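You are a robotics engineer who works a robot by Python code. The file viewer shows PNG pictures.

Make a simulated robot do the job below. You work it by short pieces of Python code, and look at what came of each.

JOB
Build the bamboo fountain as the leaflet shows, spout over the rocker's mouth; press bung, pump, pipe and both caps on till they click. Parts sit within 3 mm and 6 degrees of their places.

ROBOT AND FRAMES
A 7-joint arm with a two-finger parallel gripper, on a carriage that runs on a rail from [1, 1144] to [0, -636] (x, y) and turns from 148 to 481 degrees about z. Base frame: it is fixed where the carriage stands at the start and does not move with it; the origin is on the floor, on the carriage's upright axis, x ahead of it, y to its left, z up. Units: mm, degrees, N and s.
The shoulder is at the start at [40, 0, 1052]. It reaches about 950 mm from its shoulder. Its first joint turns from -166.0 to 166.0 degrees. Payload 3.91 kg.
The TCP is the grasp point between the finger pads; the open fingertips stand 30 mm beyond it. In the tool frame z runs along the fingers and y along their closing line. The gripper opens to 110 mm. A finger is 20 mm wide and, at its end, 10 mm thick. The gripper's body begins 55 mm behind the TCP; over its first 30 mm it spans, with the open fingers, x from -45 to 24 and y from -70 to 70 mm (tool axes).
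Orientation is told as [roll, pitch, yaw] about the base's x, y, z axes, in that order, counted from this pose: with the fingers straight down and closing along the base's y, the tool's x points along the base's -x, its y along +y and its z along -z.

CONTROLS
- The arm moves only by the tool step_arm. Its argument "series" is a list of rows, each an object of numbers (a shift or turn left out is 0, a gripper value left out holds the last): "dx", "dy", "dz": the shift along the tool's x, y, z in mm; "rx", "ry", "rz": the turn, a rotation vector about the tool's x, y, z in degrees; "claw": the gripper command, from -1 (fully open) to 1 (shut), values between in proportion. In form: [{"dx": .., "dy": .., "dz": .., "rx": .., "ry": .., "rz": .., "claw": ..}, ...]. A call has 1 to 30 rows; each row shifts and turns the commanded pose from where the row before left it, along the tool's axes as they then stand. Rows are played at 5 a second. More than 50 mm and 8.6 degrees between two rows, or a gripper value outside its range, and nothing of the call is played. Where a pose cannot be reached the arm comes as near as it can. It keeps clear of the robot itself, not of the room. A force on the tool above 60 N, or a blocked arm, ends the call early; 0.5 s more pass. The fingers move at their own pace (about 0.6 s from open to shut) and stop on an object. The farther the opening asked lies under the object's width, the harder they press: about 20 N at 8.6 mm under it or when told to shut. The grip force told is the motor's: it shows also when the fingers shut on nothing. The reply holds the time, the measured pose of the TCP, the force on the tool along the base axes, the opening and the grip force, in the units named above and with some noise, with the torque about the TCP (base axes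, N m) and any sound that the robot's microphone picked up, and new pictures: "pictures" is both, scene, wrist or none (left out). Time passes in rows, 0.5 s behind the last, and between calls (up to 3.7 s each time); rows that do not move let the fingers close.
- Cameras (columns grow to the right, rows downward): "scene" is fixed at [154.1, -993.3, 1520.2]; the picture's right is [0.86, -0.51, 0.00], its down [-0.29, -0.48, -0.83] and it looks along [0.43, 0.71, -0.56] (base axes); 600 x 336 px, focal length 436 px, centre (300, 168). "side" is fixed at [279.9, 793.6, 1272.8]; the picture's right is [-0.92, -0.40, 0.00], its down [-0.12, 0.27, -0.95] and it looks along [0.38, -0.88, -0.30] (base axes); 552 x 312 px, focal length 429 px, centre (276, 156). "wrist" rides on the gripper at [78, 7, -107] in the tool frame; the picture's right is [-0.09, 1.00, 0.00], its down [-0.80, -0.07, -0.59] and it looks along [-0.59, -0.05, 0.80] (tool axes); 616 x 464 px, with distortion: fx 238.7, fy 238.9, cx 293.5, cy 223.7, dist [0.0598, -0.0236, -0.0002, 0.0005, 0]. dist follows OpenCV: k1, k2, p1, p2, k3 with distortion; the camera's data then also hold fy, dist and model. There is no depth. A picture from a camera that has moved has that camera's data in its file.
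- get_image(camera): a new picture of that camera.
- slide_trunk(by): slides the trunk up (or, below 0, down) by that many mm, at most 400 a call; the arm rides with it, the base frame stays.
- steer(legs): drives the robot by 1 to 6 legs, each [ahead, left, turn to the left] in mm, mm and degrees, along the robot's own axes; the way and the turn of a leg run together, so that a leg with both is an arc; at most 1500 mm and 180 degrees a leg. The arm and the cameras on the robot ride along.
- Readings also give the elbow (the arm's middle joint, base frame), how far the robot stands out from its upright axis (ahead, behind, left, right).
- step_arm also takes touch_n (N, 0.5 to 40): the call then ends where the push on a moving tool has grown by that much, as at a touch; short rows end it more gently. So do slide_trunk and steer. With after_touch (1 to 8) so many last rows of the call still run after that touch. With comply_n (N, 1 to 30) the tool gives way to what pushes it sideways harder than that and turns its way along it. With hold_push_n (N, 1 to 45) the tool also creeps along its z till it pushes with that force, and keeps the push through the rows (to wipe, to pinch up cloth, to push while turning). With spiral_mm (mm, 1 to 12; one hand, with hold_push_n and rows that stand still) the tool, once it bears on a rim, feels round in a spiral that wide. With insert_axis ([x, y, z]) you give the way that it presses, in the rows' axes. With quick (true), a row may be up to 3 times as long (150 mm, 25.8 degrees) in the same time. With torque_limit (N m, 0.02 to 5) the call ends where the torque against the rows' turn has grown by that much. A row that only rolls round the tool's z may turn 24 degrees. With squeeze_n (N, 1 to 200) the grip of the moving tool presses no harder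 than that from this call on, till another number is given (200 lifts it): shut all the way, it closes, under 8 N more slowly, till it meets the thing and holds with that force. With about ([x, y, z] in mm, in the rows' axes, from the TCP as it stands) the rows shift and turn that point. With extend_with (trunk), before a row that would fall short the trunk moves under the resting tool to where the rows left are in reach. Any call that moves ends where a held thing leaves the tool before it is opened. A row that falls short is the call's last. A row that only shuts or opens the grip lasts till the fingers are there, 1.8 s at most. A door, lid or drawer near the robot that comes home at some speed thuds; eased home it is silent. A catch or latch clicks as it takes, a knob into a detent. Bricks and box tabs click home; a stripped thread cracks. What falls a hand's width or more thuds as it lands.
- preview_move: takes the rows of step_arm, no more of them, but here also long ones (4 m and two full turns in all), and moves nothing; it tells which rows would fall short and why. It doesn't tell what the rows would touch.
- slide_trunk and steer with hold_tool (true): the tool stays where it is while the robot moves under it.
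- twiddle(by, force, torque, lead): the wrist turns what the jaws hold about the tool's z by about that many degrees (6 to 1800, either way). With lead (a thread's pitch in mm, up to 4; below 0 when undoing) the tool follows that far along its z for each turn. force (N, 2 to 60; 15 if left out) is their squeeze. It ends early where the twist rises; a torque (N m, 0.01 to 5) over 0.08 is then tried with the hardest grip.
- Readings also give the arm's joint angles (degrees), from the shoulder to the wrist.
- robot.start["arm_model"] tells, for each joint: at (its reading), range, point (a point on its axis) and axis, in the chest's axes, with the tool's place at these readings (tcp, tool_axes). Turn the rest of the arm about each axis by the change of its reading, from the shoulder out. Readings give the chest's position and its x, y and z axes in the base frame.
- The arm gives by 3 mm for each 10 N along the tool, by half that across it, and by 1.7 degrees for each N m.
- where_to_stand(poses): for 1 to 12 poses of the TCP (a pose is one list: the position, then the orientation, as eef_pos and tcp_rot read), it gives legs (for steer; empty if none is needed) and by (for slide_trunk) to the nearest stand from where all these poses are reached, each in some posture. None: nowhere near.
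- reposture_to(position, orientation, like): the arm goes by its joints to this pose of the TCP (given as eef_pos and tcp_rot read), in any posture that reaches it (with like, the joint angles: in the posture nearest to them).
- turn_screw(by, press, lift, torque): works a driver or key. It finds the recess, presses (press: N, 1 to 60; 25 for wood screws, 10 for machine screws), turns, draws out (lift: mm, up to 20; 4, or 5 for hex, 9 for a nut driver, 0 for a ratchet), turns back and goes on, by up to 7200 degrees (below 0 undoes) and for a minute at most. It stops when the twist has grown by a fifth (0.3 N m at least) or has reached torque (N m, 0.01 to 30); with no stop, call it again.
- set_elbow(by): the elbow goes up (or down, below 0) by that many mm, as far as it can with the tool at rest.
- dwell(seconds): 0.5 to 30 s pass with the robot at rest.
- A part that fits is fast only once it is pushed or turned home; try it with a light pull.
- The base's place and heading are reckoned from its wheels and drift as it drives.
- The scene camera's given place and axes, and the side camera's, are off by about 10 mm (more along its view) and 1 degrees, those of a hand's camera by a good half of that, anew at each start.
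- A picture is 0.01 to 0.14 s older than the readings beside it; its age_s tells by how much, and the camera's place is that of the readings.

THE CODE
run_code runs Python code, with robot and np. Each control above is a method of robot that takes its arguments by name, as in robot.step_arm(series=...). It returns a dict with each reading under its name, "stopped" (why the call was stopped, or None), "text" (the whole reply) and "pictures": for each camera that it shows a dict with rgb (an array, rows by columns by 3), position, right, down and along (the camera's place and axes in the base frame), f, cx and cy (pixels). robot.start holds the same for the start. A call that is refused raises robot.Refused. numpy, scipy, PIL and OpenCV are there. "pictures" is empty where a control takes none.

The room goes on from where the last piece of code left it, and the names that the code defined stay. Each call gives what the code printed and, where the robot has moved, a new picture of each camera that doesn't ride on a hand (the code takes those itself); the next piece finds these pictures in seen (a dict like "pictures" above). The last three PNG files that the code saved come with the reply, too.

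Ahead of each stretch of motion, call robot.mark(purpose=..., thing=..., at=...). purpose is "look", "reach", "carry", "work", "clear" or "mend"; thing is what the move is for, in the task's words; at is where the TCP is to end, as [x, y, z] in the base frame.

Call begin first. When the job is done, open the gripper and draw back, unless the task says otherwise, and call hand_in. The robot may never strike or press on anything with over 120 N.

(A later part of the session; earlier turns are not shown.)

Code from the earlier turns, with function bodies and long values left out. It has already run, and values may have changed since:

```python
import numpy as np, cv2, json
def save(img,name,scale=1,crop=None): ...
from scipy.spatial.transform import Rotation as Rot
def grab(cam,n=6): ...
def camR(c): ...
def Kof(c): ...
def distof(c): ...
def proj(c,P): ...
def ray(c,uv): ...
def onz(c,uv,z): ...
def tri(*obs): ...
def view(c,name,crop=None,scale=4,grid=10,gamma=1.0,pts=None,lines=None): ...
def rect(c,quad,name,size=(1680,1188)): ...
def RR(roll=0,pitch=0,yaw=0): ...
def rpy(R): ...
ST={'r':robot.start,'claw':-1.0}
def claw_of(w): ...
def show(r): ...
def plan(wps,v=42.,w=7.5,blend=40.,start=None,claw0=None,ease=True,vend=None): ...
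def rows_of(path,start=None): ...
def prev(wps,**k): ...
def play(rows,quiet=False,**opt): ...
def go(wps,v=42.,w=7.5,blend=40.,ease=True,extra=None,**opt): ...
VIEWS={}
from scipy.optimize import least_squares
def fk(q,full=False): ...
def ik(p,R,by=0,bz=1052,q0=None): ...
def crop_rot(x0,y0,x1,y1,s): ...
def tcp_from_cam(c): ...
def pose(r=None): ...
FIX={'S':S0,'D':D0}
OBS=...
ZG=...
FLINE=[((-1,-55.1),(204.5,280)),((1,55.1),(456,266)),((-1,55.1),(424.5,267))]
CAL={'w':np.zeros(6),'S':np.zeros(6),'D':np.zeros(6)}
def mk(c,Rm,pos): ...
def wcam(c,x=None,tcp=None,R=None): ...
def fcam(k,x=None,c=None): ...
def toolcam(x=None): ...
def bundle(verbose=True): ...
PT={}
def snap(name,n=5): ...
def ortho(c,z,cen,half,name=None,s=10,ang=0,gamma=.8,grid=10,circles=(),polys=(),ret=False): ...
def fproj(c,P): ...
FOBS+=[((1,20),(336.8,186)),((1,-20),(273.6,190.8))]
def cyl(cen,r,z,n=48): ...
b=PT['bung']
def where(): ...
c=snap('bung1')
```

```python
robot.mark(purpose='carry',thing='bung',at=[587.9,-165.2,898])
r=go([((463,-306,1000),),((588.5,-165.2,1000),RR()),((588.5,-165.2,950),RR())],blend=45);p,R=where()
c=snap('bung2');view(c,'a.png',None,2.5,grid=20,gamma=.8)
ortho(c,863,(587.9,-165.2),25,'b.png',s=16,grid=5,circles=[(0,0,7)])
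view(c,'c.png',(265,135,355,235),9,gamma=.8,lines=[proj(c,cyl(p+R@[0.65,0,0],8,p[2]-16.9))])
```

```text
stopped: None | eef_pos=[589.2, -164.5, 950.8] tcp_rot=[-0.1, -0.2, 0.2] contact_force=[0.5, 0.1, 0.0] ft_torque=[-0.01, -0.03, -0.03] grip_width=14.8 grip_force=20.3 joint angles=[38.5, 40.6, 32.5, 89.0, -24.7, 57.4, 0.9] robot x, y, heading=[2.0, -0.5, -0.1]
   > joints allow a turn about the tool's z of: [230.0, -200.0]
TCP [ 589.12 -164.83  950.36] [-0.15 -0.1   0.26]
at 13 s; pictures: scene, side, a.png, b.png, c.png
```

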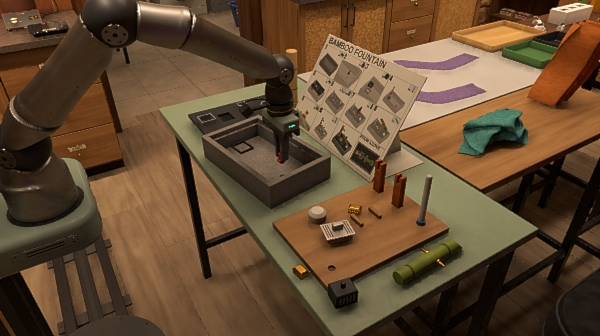

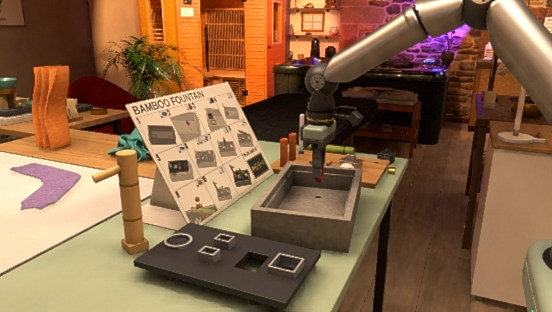

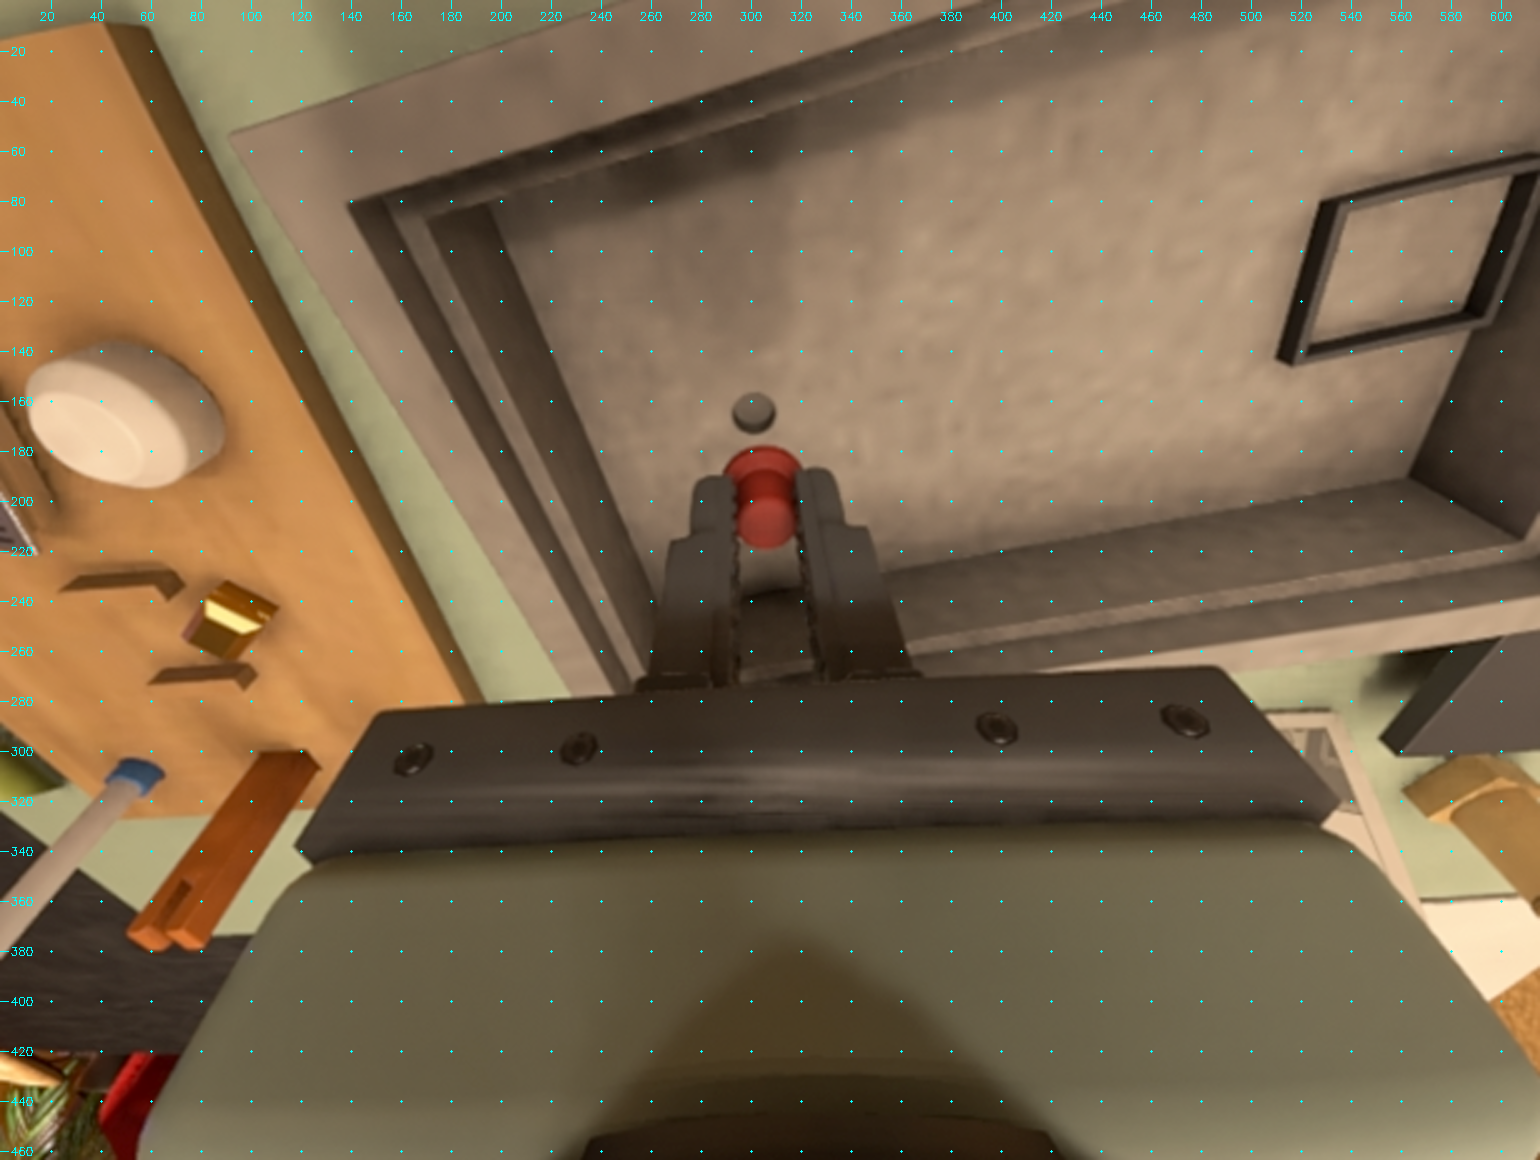

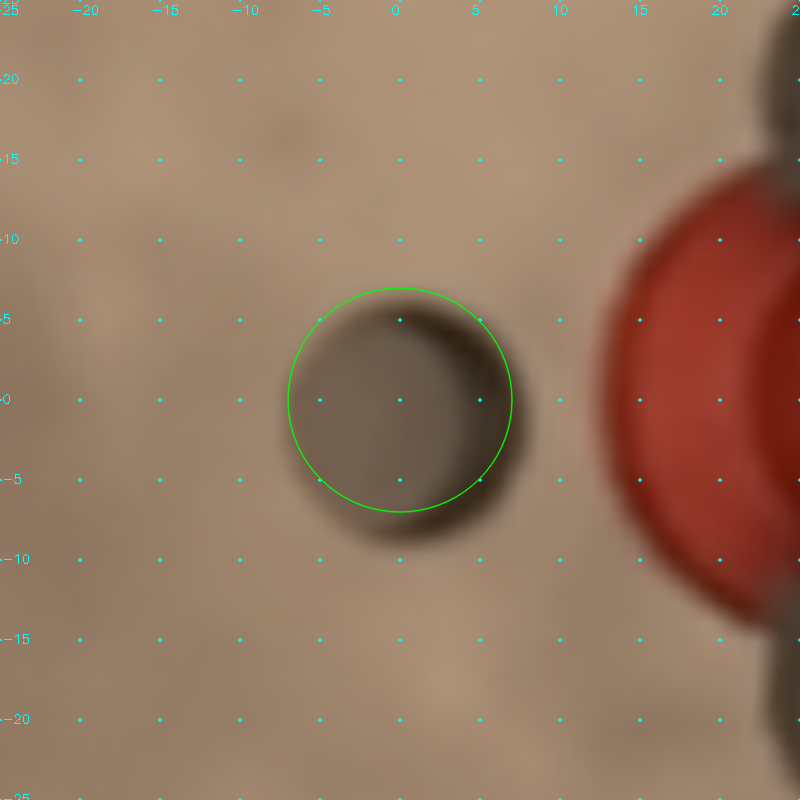

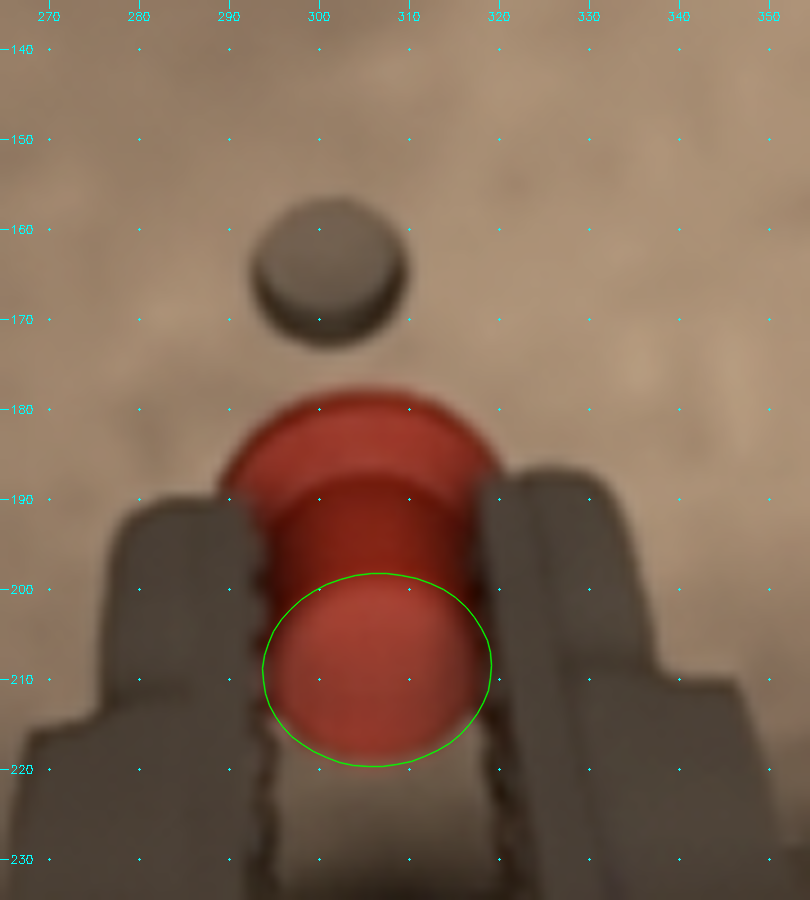

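```python
r=go([((589.0,-166.6,908),RR())],v=22);p,R=where()
robot.mark(purpose='work',thing='bung',at=[589,-166.6,898])
r=go([((589.0,-166.6,904),RR()),((589.0,-166.6,894),RR())],v=2,ease=False,blend=0.1,touch_n=6);p,R=where()
```

```text
stopped: None | eef_pos=[588.1, -165.1, 908.0] tcp_rot=[-0.1, -0.1, -0.3] contact_force=[0.2, 0.0, 1.3] ft_torque=[-0.01, -0.01, -0.02] grip_width=14.8 grip_force=19.8 joint angles=[38.4, 44.2, 32.0, 90.4, -27.5, 53.2, 3.2] robot x, y, heading=[2.0, -0.5, -0.1]
   > joints allow a turn about the tool's z of: [230.0, -200.0]
TCP [ 588.62 -164.5   908.12] [-0.19 -0.07 -0.1 ]
stopped: stopped in row 4: the force on the tool changed by as much as was asked; the commanded pose now lies on the row's line, as far along as the tool got | eef_pos=[587.6, -166.4, 906.1] tcp_rot=[0.6, 0.4, -0.2] contact_force=[-0.7, 3.7, -0.3] ft_torque=[0.15, 0.0, 0.0] grip_width=14.7 grip_force=20.1 joint angles=[38.6, 44.8, 32.1, 89.8, -27.1, 53.8, 2.6] robot x, y, heading=[2.0, -0.5, -0.1]
   > joints allow a turn about the tool's z of: [230.0, -200.0]
   > stopped in row 4: the force on the tool changed by as much as was asked; the commanded pose now lies on the row's line, as far along as the tool got
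TCP [ 588.6  -165.22  905.84] [ 0.53  0.37 -0.01]
at 15 s; pictures: scene, side
```

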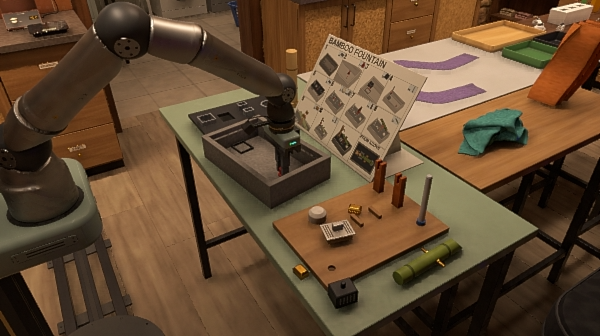

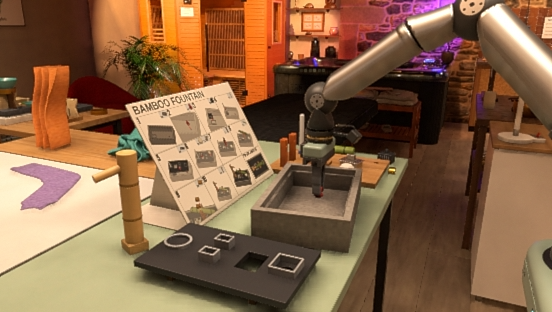

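```python
c=snap('bung3');view(c,'a.png',None,2.5,grid=20,gamma=.8)
p,R=c['tcp'],c['R']
view(c,'b.png',(265,145,355,235),9,gamma=.8,lines=[proj(c,cyl(p+R@[0.65,0,16.9],8,p[2]-16.9)),proj(c,cyl((588.3,-166.6),7.6,863))])
view(wcam(VIEWS['bung2']),'c.png',(490,40,616,310),5,gamma=.8)
print(ST['r']['text'])
```

```text
clock: 15.3
eef_pos: [587.6, -166.4, 906.1]
tcp_rot: [0.6, 0.4, -0.2]
contact_force: [-0.7, 3.7, -0.3]
ft_torque: [0.15, 0.0, 0.0]
grip_width: 14.7
grip_force: 20.1
joint angles: [38.6, 44.8, 32.1, 89.8, -27.1, 53.8, 2.6]
elbow: [282.3, -163.5, 1300.7]
joints allow a turn about the tool's z of: [230.0, -200.0]
trunk travel left (down, up): [-496.0, 94.0]
robot x, y, heading: [2.0, -0.5, -0.1]
stands out: [636.0, 209.0, 1354.0, 846.0]
chest position: [0.8, 0.8, 1051.0]
chest axes: [[1.0, 0.0, 0.0], [0.0, 1.0, -0.0002], [0.0, 0.0002, 1.0]]
stopped in row 4: the force on the tool changed by as much as was asked; the commanded pose now lies on the row's line, as far along as the tool got
at 15 s; pictures: a.png, b.png, c.png
```

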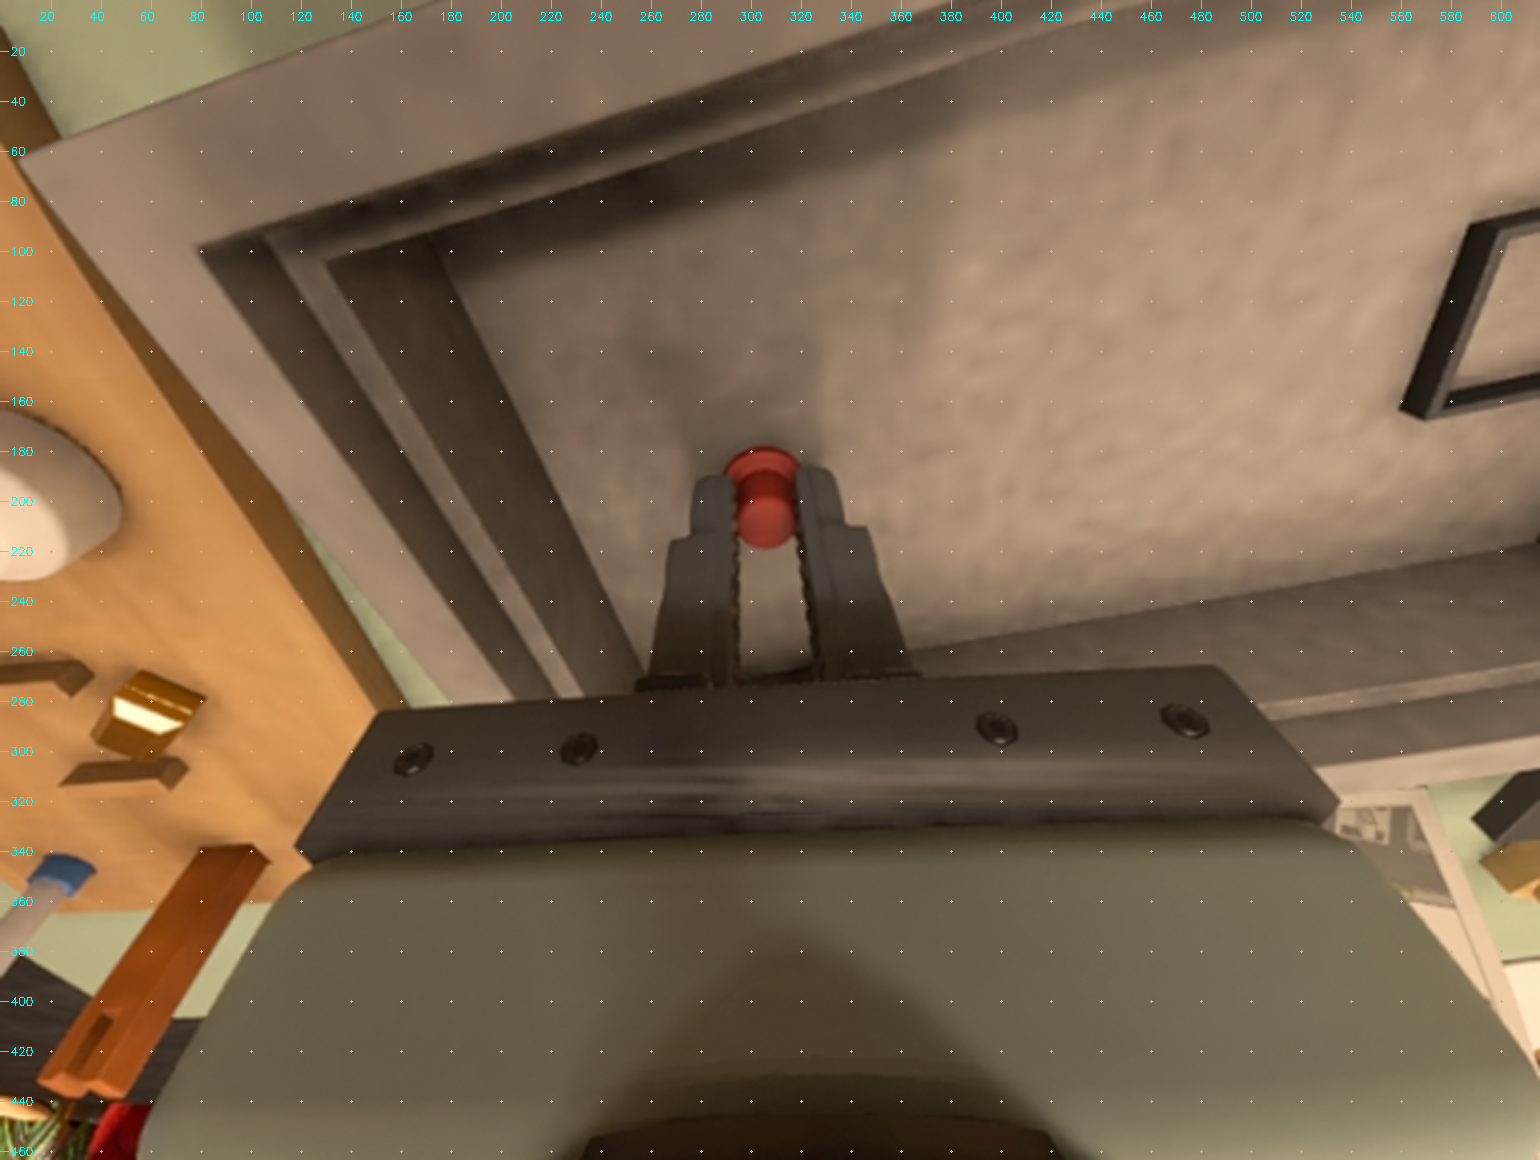

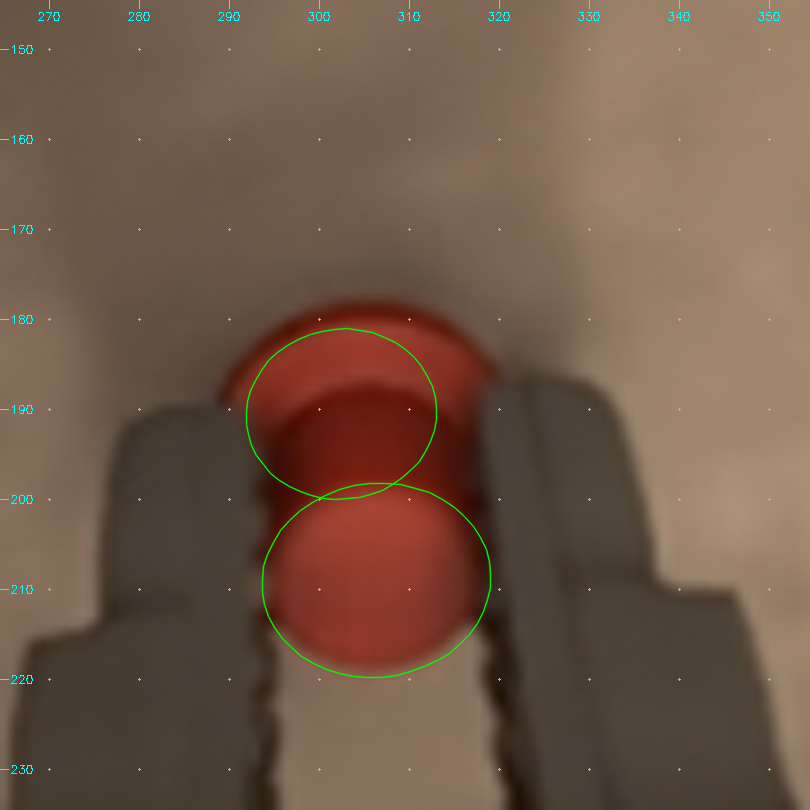

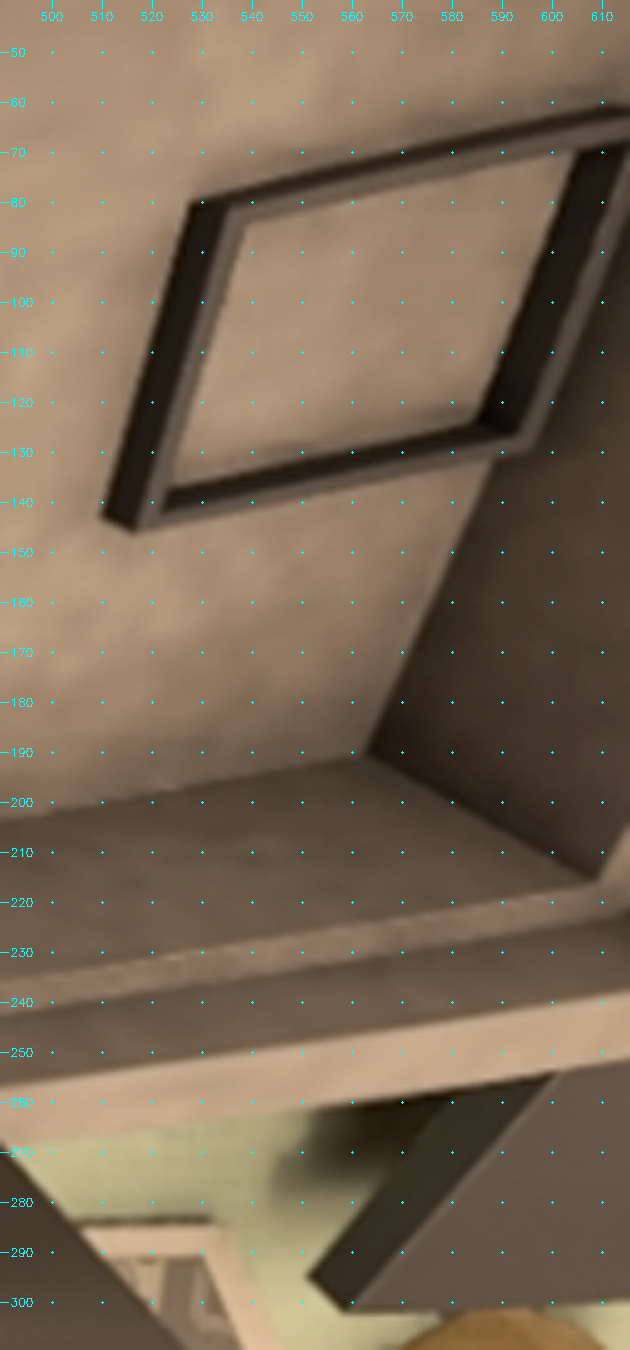

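```python
view(VIEWS['bung2'],'a.png',(80,40,230,120),10,gamma=.7)
view(VIEWS['bung3'],'b.png',(0,45,200,125),8,gamma=.7)
a=VIEWS['bung3']['rgb'].copy()
view(VIEWS['bung3'],'c.png',(545,70,616,180),9,gamma=.8)
```

```text
at 15 s; pictures: a.png, b.png, c.png
```

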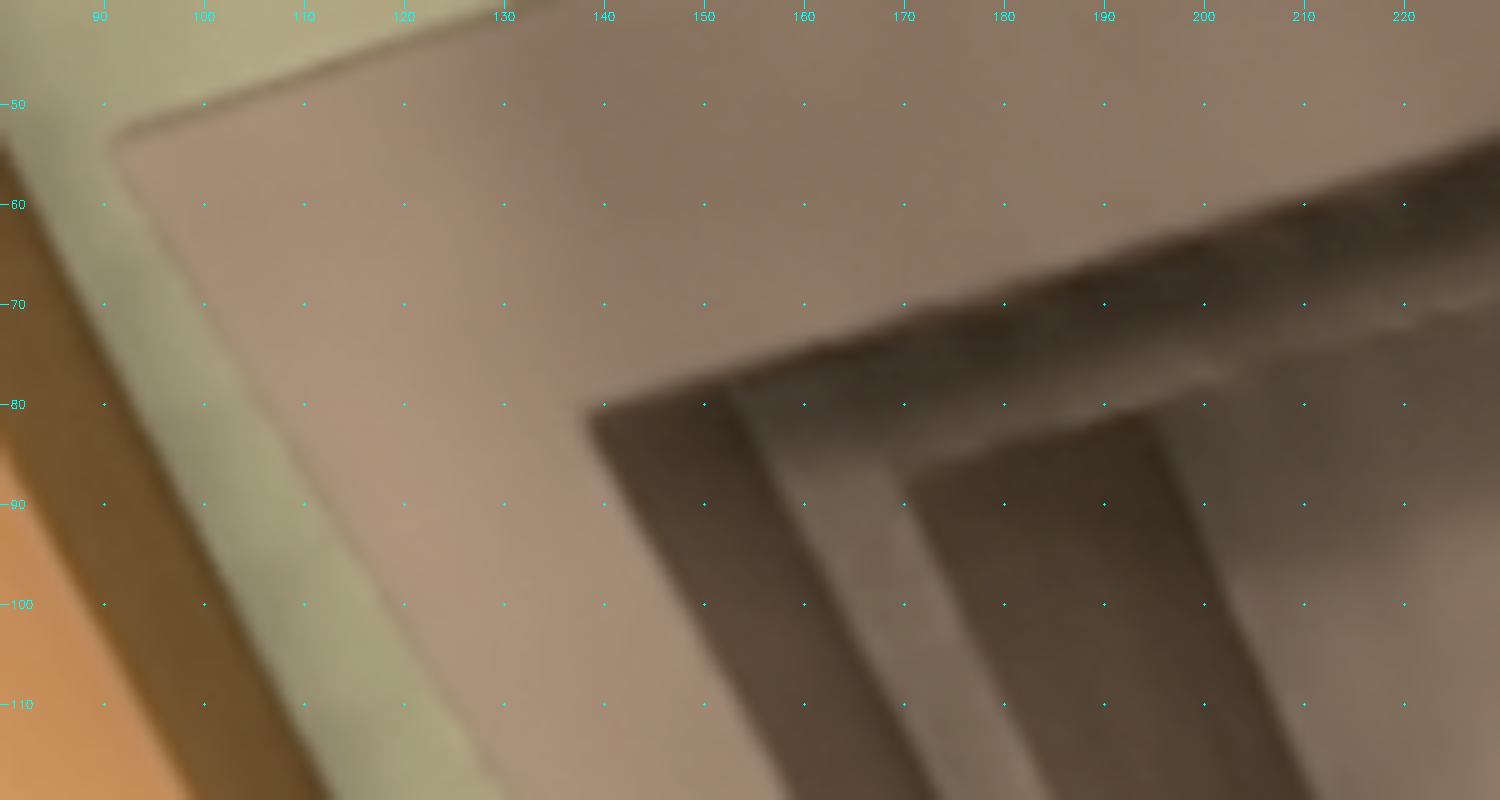

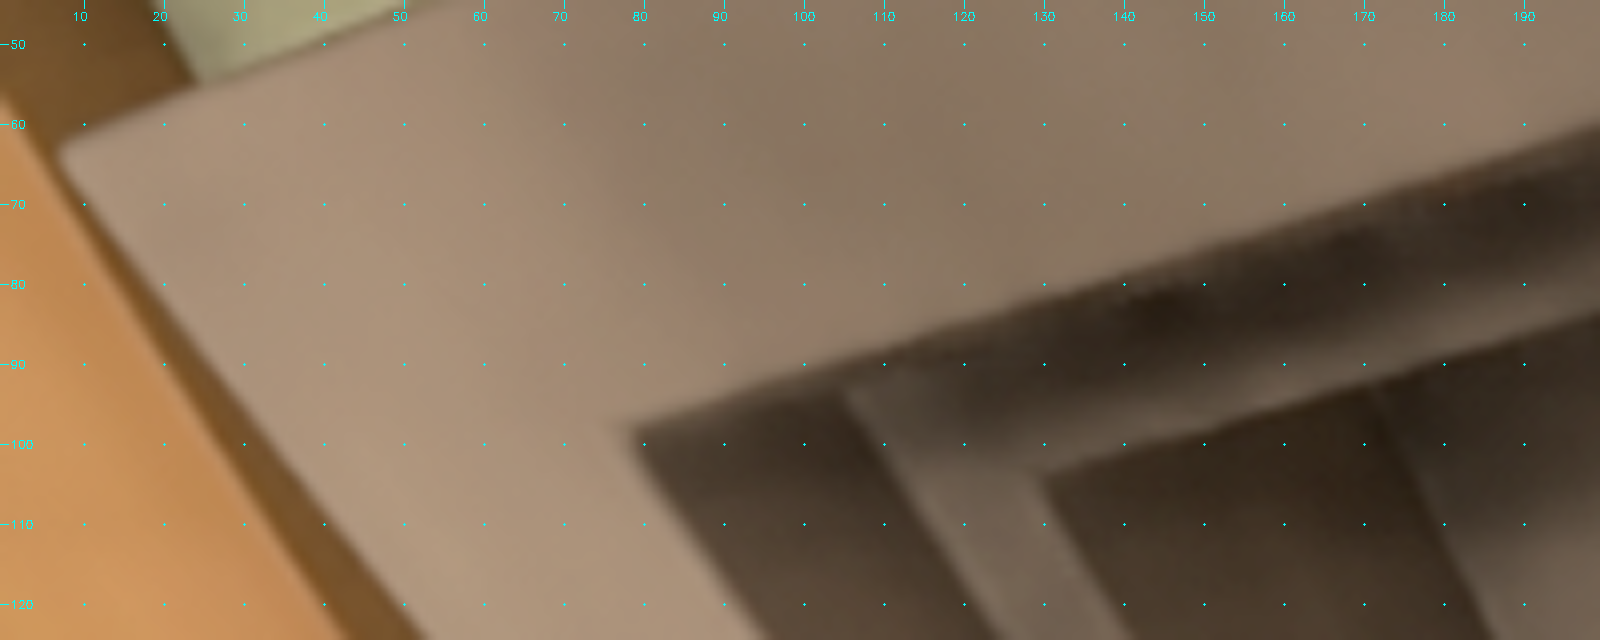

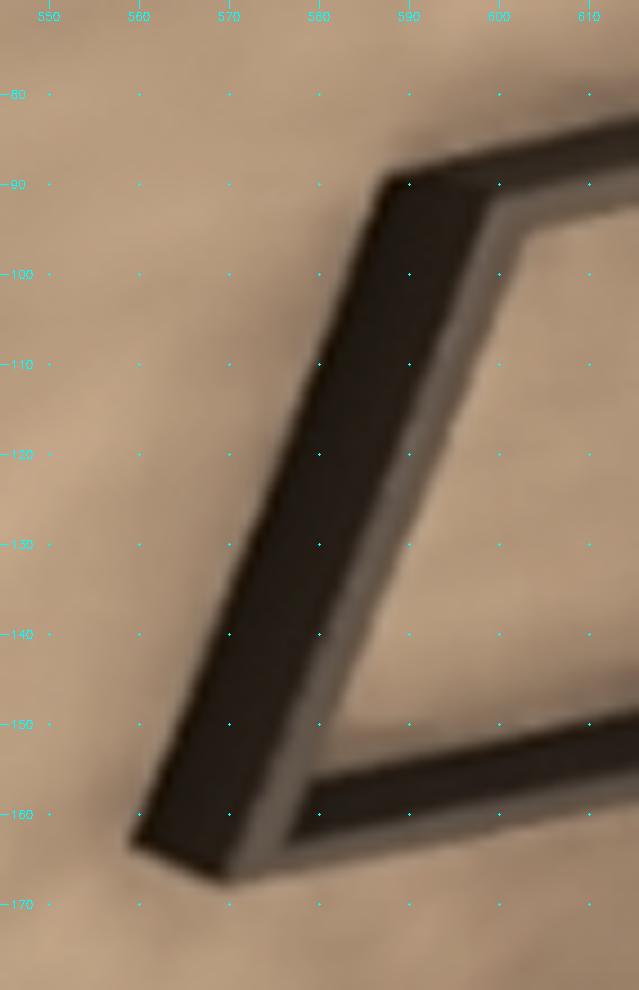

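```python
OBS['bas_t_mm'].update({'bung2':(90.7,53.7),'bung3':(6.3,62.7)})
OBS['bas_b_mm']['bung1']=(365,229.3)
OBS['hole']['bung2']=(301.2,164.8)
OBS['rim_in_mm']={'bung2':(137.5,80.8),'bung3':(77.3,98),'A':(421,110)}
OBS['ledge_mm']={'bung2':(169.7,87.2),'bung3':(129,103.8)}
OBS['ledge_pp']={'bung2':(609,215.5),'S':(257.5,124)}
OBS['floor_pp']={'bung2':(562.7,191),'A':(606.5,167.5),'S':(258,135.2)}
OBS['fr_b_mm']={'bung2':(527.5,79.8),'bung3':(587,89),'A':(593,104.3)}
OBS['fr_b_pm']={'bung2':(509.5,143.3),'bung3':(558.7,163.7),'A':(579.7,138.5)}
OBS['fr_t_pm']={'bung2':(516.3,146),'bung3':(569.3,168),'A':(584.3,140)}
OBS['fr_ti_pm']={'bung2':(521.7,141.7),'bung3':(576,163.5)}
OBS['fr_ti_mm']={'bung2':(538.7,84.2),'bung3':(602.7,95.5)}
OBS['lid_pm']['bung2']=(558.7,302)
ZG[0].append('rim_in_mm');ZG+=[['hole','floor_pp','fr_b_mm','fr_b_pm'],['fr_t_pm','fr_ti_pm','fr_ti_mm'],['ledge_mm','ledge_pp']]
DP={}
def vcam(v,x=None,d=None):
    c=VIEWS[v]; d=DP.get(v,np.zeros(6)) if d is None else d
    return wcam(c,x,c['tcp']+d[:3],Rot.from_rotvec(np.radians(d[3:])).as_matrix()@c['R'])
SIG={}
def bundle(verbose=True,sp=.7,sr=.1):
    names=list(OBS)
    cam0={**{k:fcam(k) for k in FIX},**{k:vcam(k) for k in VIEWS}}
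    P0=np.array([tri(*[(cam0[v],uv) for v,uv in OBS[n].items()])[0] for n in names])
    used=sorted({v for n in names for v in OBS[n]}); wv=[v for v in used if v not in FIX]; o=20+6*len(wv)
    idx={v:[i for i,n in enumerate(names) if v in OBS[n]] for v in used}
    UV={v:np.array([OBS[names[i]][v] for i in idx[v]]) for v in used}
    def f(x,det=False):
        P=x[o:].reshape(-1,3);D=x[20:o].reshape(-1,6);res=[];dd={}
        for v in used:
            c=fcam(v,x[6:12] if v=='S' else x[12:18]) if v in FIX else vcam(v,x[:6],D[wv.index(v)])
            e=fproj(c,P[idx[v]])-UV[v];res.append(e.ravel()/.35)
            if det: dd[v]={names[i]:e[j] for j,i in enumerate(idx[v])}
        tc=toolcam(x[:6]);hw,zt=x[18],x[19]
        e=fproj(tc,[(s*hw,y,zt) for (s,y),_ in FOBS])-np.array([uv for _,uv in FOBS]);res.append(e.ravel()/.4);dd['F']=e
        for (s,y),uv in FLINE:
            a,b=fproj(tc,[(s*hw,y,zt),(s*hw,y,-35)]);t=(b-a)/np.linalg.norm(b-a);q=np.array(uv)-a;res.append([(t[0]*q[1]-t[1]*q[0])/1.0])
        for g in ZG:
            z=P[[names.index(n) for n in g],2];res.append((z-z.mean())/.15)
        res+= [x[:3]/6,x[3:6]/.6,x[6:9]/12,x[9:12]/1,x[12:15]/12,x[15:18]/1,[(hw-10)/.7,(zt-30)/1.]]
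        for i,v in enumerate(wv): res.append(D[i]/SIG.get(v,np.array([sp]*3+[sr]*3)))
        return dd if det else np.concatenate([np.ravel(r) for r in res])
    s=least_squares(f,np.r_[CAL['w'],CAL['S'],CAL['D'],10,30,np.ravel([DP.get(v,np.zeros(6)) for v in wv]),P0.ravel()],loss='soft_l1',f_scale=2,max_nfev=40)
    x=s.x;CAL['w'],CAL['S'],CAL['D']=x[:6],x[6:12],x[12:18]
    sd=np.sqrt(np.diag(np.linalg.inv(s.jac.T@s.jac)))
    PT.update({n:x[o:].reshape(-1,3)[i] for i,n in enumerate(names)});DP.update({v:x[20:o].reshape(-1,6)[i] for i,v in enumerate(wv)})
    print(CAL,x[18:20],'sd',sd[:6],'cost',s.cost,len(s.fun)-len(x));dd=f(x,True);print('F',dd['F'].ravel())
    for v in wv: print(v,DP[v])
    for n in names:
        if verbose is True or (verbose and n in verbose) or max(np.abs(dd[v][n]).max() for v in OBS[n])>.8: print(n,PT[n],{v:dd[v][n].round(1).tolist() for v in OBS[n]})
bundle(['hole','bung','bas_b_mm','bas_t_mm','rim_in_mm','ledge_mm','ledge_pp','floor_pp','fr_b_mm','fr_b_pm','fr_t_pm','fr_ti_pm','fr_ti_mm','brd_mp'])
```

```text
{'w': array([ 4.54, -7.23, -1.75, -0.55,  0.11,  0.25]), 'S': array([-11.6 , -18.74,  10.84,   0.29,   0.18,  -1.04]), 'D': array([ 1.28,  2.23,  3.11, -0.21,  0.35,  0.67])} [ 9.37 29.4 ] sd [0.3  0.3  0.92 0.11 0.09 0.08] cost 69.20755450731441 184
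F [-0.01 -0.2   0.14  0.26  0.17 -0.14 -0.11 -0.08 -0.73  0.14  0.55  0.11]
A [ 0.43 -0.41  0.17 -0.01 -0.03  0.01]
B [-0.48 -0.02 -0.29 -0.02  0.04  0.04]
W0 [-0.03  0.19  0.03  0.04 -0.   -0.02]
bung0 [-0.21 -0.48 -0.27 -0.01  0.01  0.02]
bung1 [ 0.47  0.8   0.62  0.02 -0.02  0.  ]
bung2 [-0.06  0.92 -0.16 -0.02  0.05 -0.  ]
bung3 [-0.07 -0.91 -0.1  -0.03 -0.02 -0.07]
bas_t_mm [ 502.9  -260.35  919.44] {'S': [-0.0, 0.1], 'D': [0.6, 0.1], 'A': [0.2, 0.5], 'bung2': [-0.2, 0.0], 'bung3': [0.1, -0.1]}
bas_b_mm [ 502.72 -259.94  850.38] {'S': [0.2, 0.2], 'A': [0.0, -0.2], 'W0': [-0.4, 0.1], 'bung1': [0.1, 0.1]}
bas_t_pm [ 699.35 -228.91  919.47] {'S': [0.1, -0.5], 'D': [-1.1, 0.4], 'A': [0.1, -0.4], 'B': [-0.2, 0.1]}
bung [ 462.01 -307.    875.31] {'S': [0.3, 0.3], 'D': [0.1, 0.0], 'A': [-0.0, -0.2], 'W0': [0.1, 0.3], 'bung0': [0.1, 0.1]}
leaf_st7 [ 837.4  -169.16  962.6 ] {'S': [0.0, 0.3], 'D': [-0.3, -2.0], 'B': [0.1, -0.3]}
hole [ 588.06 -165.82  861.2 ] {'D': [0.4, -0.1], 'A': [0.2, 0.1], 'bung2': [-0.0, 0.1]}
brd_mp [ 476.6  -316.42  861.  ] {'S': [-0.1, -0.4], 'D': [-0.5, -0.7], 'A': [-0.0, -0.0], 'W0': [0.4, 0.1], 'bung0': [-0.2, -0.2]}
rim_in_mm [ 514.97 -243.41  919.47] {'bung2': [0.4, 0.0], 'bung3': [-0.2, -0.0], 'A': [-0.1, 0.0]}
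ledge_mm [ 519.93 -236.28  903.67] {'bung2': [-0.2, -0.1], 'bung3': [0.1, 0.1]}
ledge_pp [630.35  62.07 903.66] {'bung2': [-0.1, 0.0], 'S': [-0.5, -0.5]}
floor_pp [632.49  64.87 861.24] {'bung2': [0.1, -0.4], 'A': [-0.2, 0.7], 'S': [0.2, -0.1]}
fr_b_mm [540.49  -6.55 861.24] {'bung2': [0.0, 0.0], 'bung3': [-0.1, 0.2], 'A': [0.1, -0.8]}
fr_b_pm [584.71   0.45 861.25] {'bung2': [0.2, -0.1], 'bung3': [0.0, 0.0], 'A': [-0.5, -0.0]}
fr_t_pm [584.    -0.74 869.69] {'bung2': [0.1, -0.0], 'bung3': [-0.1, 0.0], 'A': [0.1, 0.0]}
fr_ti_pm [581.14   1.78 869.69] {'bung2': [-0.0, 0.2], 'bung3': [0.0, -0.2]}
fr_ti_mm [542.34  -4.79 869.68] {'bung2': [-0.1, 0.1], 'bung3': [0.1, -0.1]}
at 15 s; pictures: none, as the robot has not moved
```

```python
rows=[dict(dy=0.4,dz=0.5),dict(dy=0.4,dz=1.0)]+[dict(dz=1.5)]*9
r=play(rows,touch_n=22);where()
```

```text
stopped: None | eef_pos=[588.6, -166.4, 901.4] tcp_rot=[0.3, 0.3, -0.1] contact_force=[-2.5, 3.4, 21.1] ft_torque=[0.08, 0.2, -0.01] grip_width=14.8 grip_force=19.7 joint angles=[38.1, 45.3, 31.6, 89.7, -27.4, 53.3, 2.8] robot x, y, heading=[2.0, -0.5, -0.1]
   > joints allow a turn about the tool's z of: [230.0, -200.0]
   > heard: snap
TCP [ 588.26 -165.6   900.69] [ 0.24  0.28 -0.12]
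at 18 s; pictures: scene, side
```

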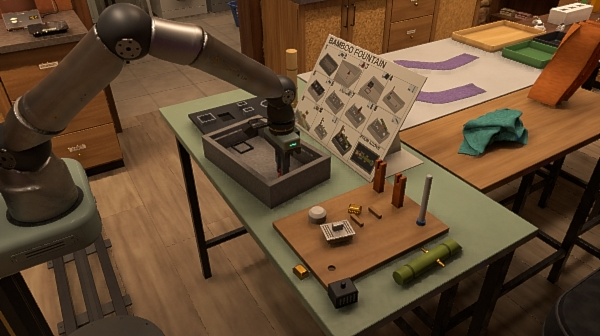

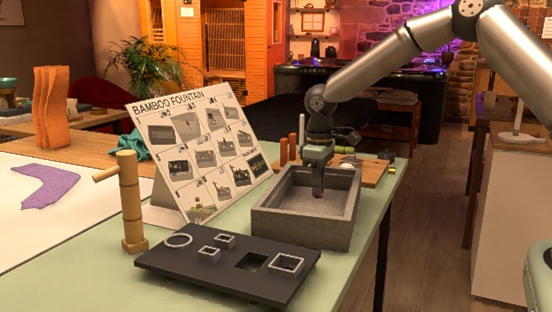

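```python
r=play([dict(dz=-4),dict(dz=-4),dict(dz=-2),dict(dz=-1.5),{},{}]);where()
c=snap('bung4');view(c,'a.png',(265,145,355,235),9,gamma=.8)
```

```text
stopped: None | eef_pos=[588.6, -166.5, 901.5] tcp_rot=[0.3, 0.1, -0.2] contact_force=[2.8, 3.0, -3.6] ft_torque=[0.07, -0.08, 0.02] grip_width=14.7 grip_force=20.0 joint angles=[38.3, 45.0, 31.6, 90.1, -27.2, 53.0, 2.7] robot x, y, heading=[2.0, -0.5, -0.1]
   > mean force: [3.08, 2.7, -3.82]
   > joints allow a turn about the tool's z of: [230.0, -200.0]
TCP [ 588.16 -165.72  900.72] [ 0.33  0.18 -0.11]
at 19 s; pictures: scene, side, a.png
```

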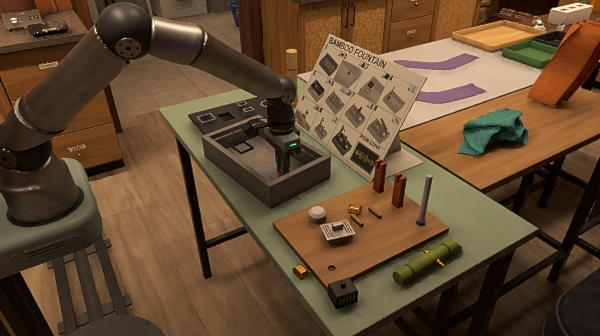

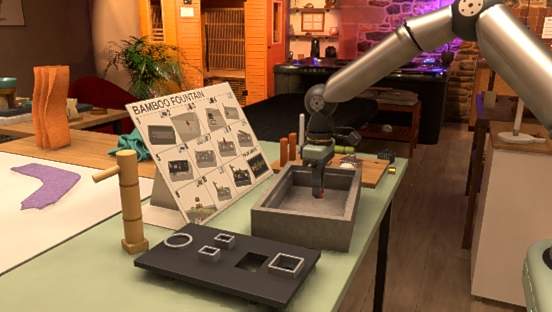

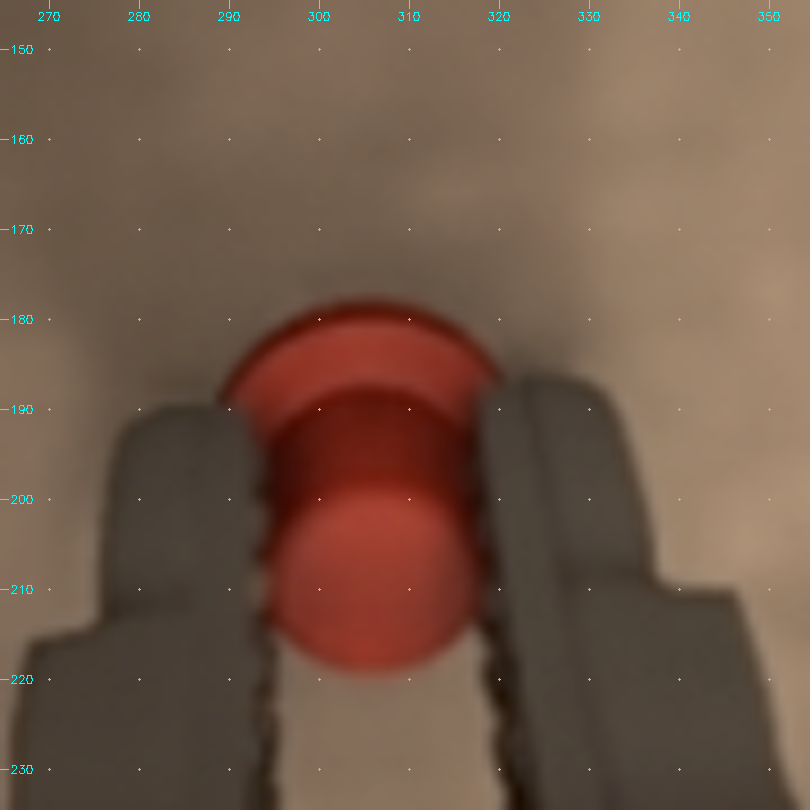

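```python
A_=vcam('A');S_=fcam('S');D_=fcam('D');B0=vcam('bung0')
for a,b in [((110.3,84.3),(336,298)),((143,88.7),(328,284)),((155.5,129),(349.5,277.5)),((123.5,126),(357.7,290.7))]:
    print(tri((A_,a),(S_,b)))
print(PT['pump'])
def box(cen,L,W,z0,z1,ang):
    ca,sa=np.cos(np.radians(ang)),np.sin(np.radians(ang))
    q=[(cen[0]+ca*a*L/2-sa*b*W/2,cen[1]+sa*a*L/2+ca*b*W/2) for a,b in ((1,1),(-1,1),(-1,-1),(1,-1),(1,1))]
    return [np.array([(x,y,z) for x,y in q]) for z in (z0,z1)]+[np.array([(x,y,z0),(x,y,z1)]) for x,y in q[:4]]
def dens(L,n=8): return np.concatenate([np.linspace(a,b,n) for a,b in zip(L[:-1],L[1:])])
def over(c,Ls,name,s=10,m=12,gamma=.7,ret=False):
    U=[fproj(c,dens(L) if len(L)<12 else L) for L in Ls];a=np.concatenate(U)
    crop=(a[:,0].min()-m,a[:,1].min()-m,a[:,0].max()+m,a[:,1].max()+m)
    s=min(s,max(1,int(1500/max(crop[2]-crop[0],crop[3]-crop[1]))))
    view(c,name,crop,s,lines=U,gamma=gamma)
c2=vcam('bung2')
ortho(c2,869.7,(558,21),40,'a.png',s=12,ang=9.1,grid=5)
ortho(A_,881,(492,-570),40,'b.png',s=12,grid=5,gamma=.6)
```

```text
(array([ 467.2 , -585.26,  878.72]), [0.1, 0.1])
(array([ 473.75, -550.09,  878.79]), [0.5, 0.5])
(array([ 518.97, -556.98,  876.12]), [0.2, 0.2])
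(array([ 511.58, -593.14,  878.98]), [0.3, 0.3])
[ 492.59 -570.56  892.16]
at 19 s; pictures: a.png, b.png
```

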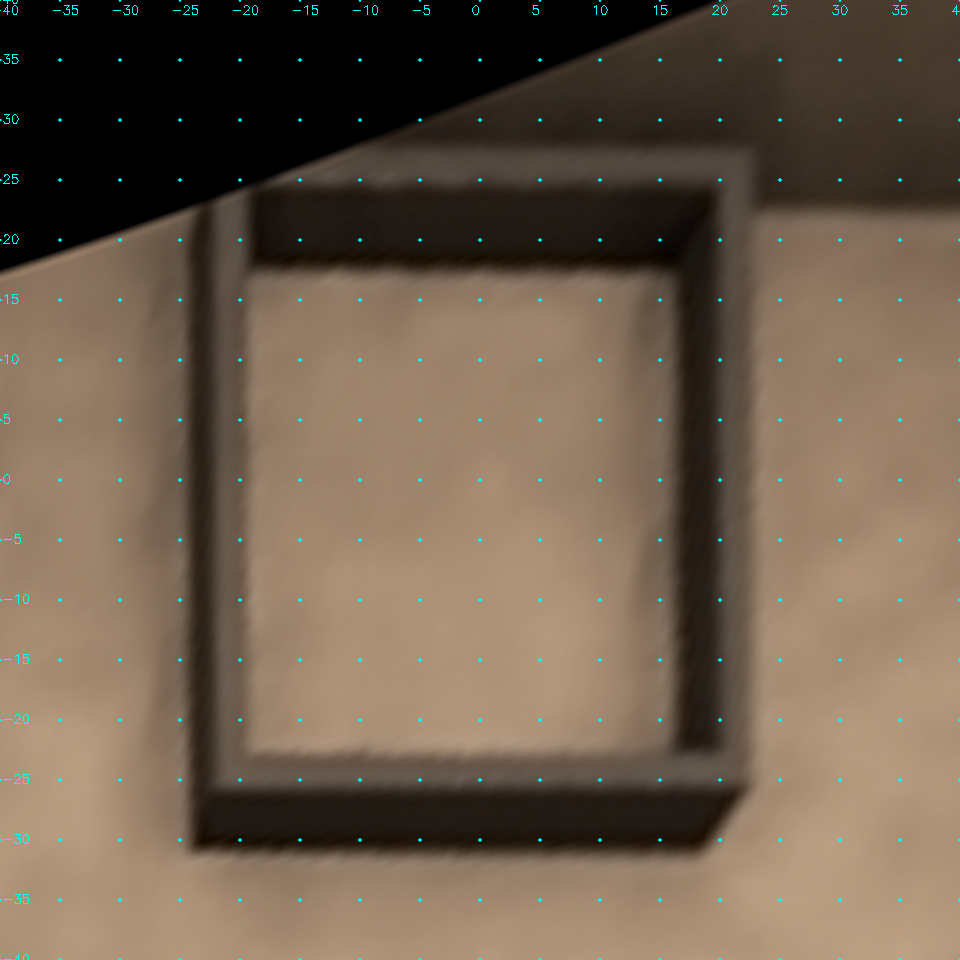

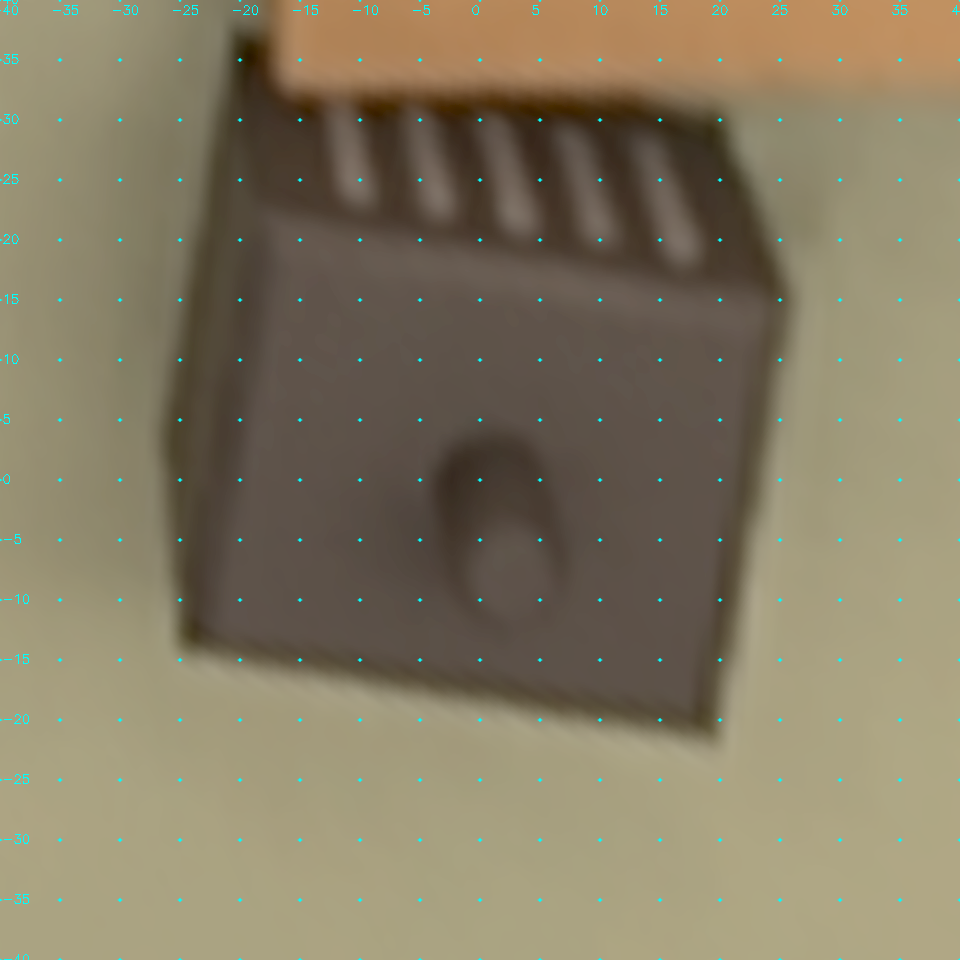

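```python
def go(wps,v=42.,w=7.5,blend=40.,ease=True,extra=None,keep=False,pre=None,**opt):
    st=ST['cmd'] if keep else pose()
    path=plan(wps,v=v,w=w,blend=blend,ease=ease,start=st,claw0=(pre[-1]['claw'] if pre else None)); rows=rows_of(path,st)
    if pre: rows=pre+rows
    if extra: rows+=extra
    ST['cmd']=path[-1][:2]
    return play(rows,**opt)
def drive(dy,**k):
    r=robot.steer(legs=[[0,dy,0]],**k);ST['r']=r;show(r);return r
robot.mark(purpose='clear',thing='bung',at=[575,-185,985])
r=go([((588.3,-166,975),RR(),claw_of(40)),((492.6,-270,985),RR(0,0,-10),claw_of(66))],pre=[dict(claw=claw_of(36))],blend=35)
robot.mark(purpose='reach',thing='pump',at=[492.6,-570.7,894])
drive(-300);where()
c=snap('pump0');view(c,'a.png',None,2.5,grid=20,gamma=.8)
ortho(c,878.5,(492.6,-570.7),40,'b.png',s=12,ang=-10,grid=5,gamma=.6,polys=[[(23,19),(-23,19),(-23,-19),(23,-19)]])
```

```text
stopped: None | eef_pos=[492.5, -270.8, 988.1] tcp_rot=[0.0, -0.4, -9.8] contact_force=[0.5, -0.1, -0.1] ft_torque=[0.01, -0.01, -0.01] grip_width=65.8 grip_force=0.0 joint angles=[55.3, 31.3, 32.8, 97.4, -19.5, 56.8, -5.8] robot x, y, heading=[2.0, -0.5, -0.1]
   > joints allow a turn about the tool's z of: [240.0, -200.0]
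stopped: None | eef_pos=[492.1, -569.5, 987.7] tcp_rot=[0.0, -0.4, -9.8] contact_force=[-0.1, 0.1, -0.2] ft_torque=[-0.03, 0.01, -0.04] grip_width=65.8 grip_force=0.1 joint angles=[55.3, 31.3, 32.8, 97.4, -19.5, 56.8, -5.8] robot x, y, heading=[2.8, -299.4, -0.3]
TCP [ 491.18 -570.18  988.12] [ 0.02 -0.23 -9.75]
at 24 s; pictures: scene, side, a.png, b.png
```

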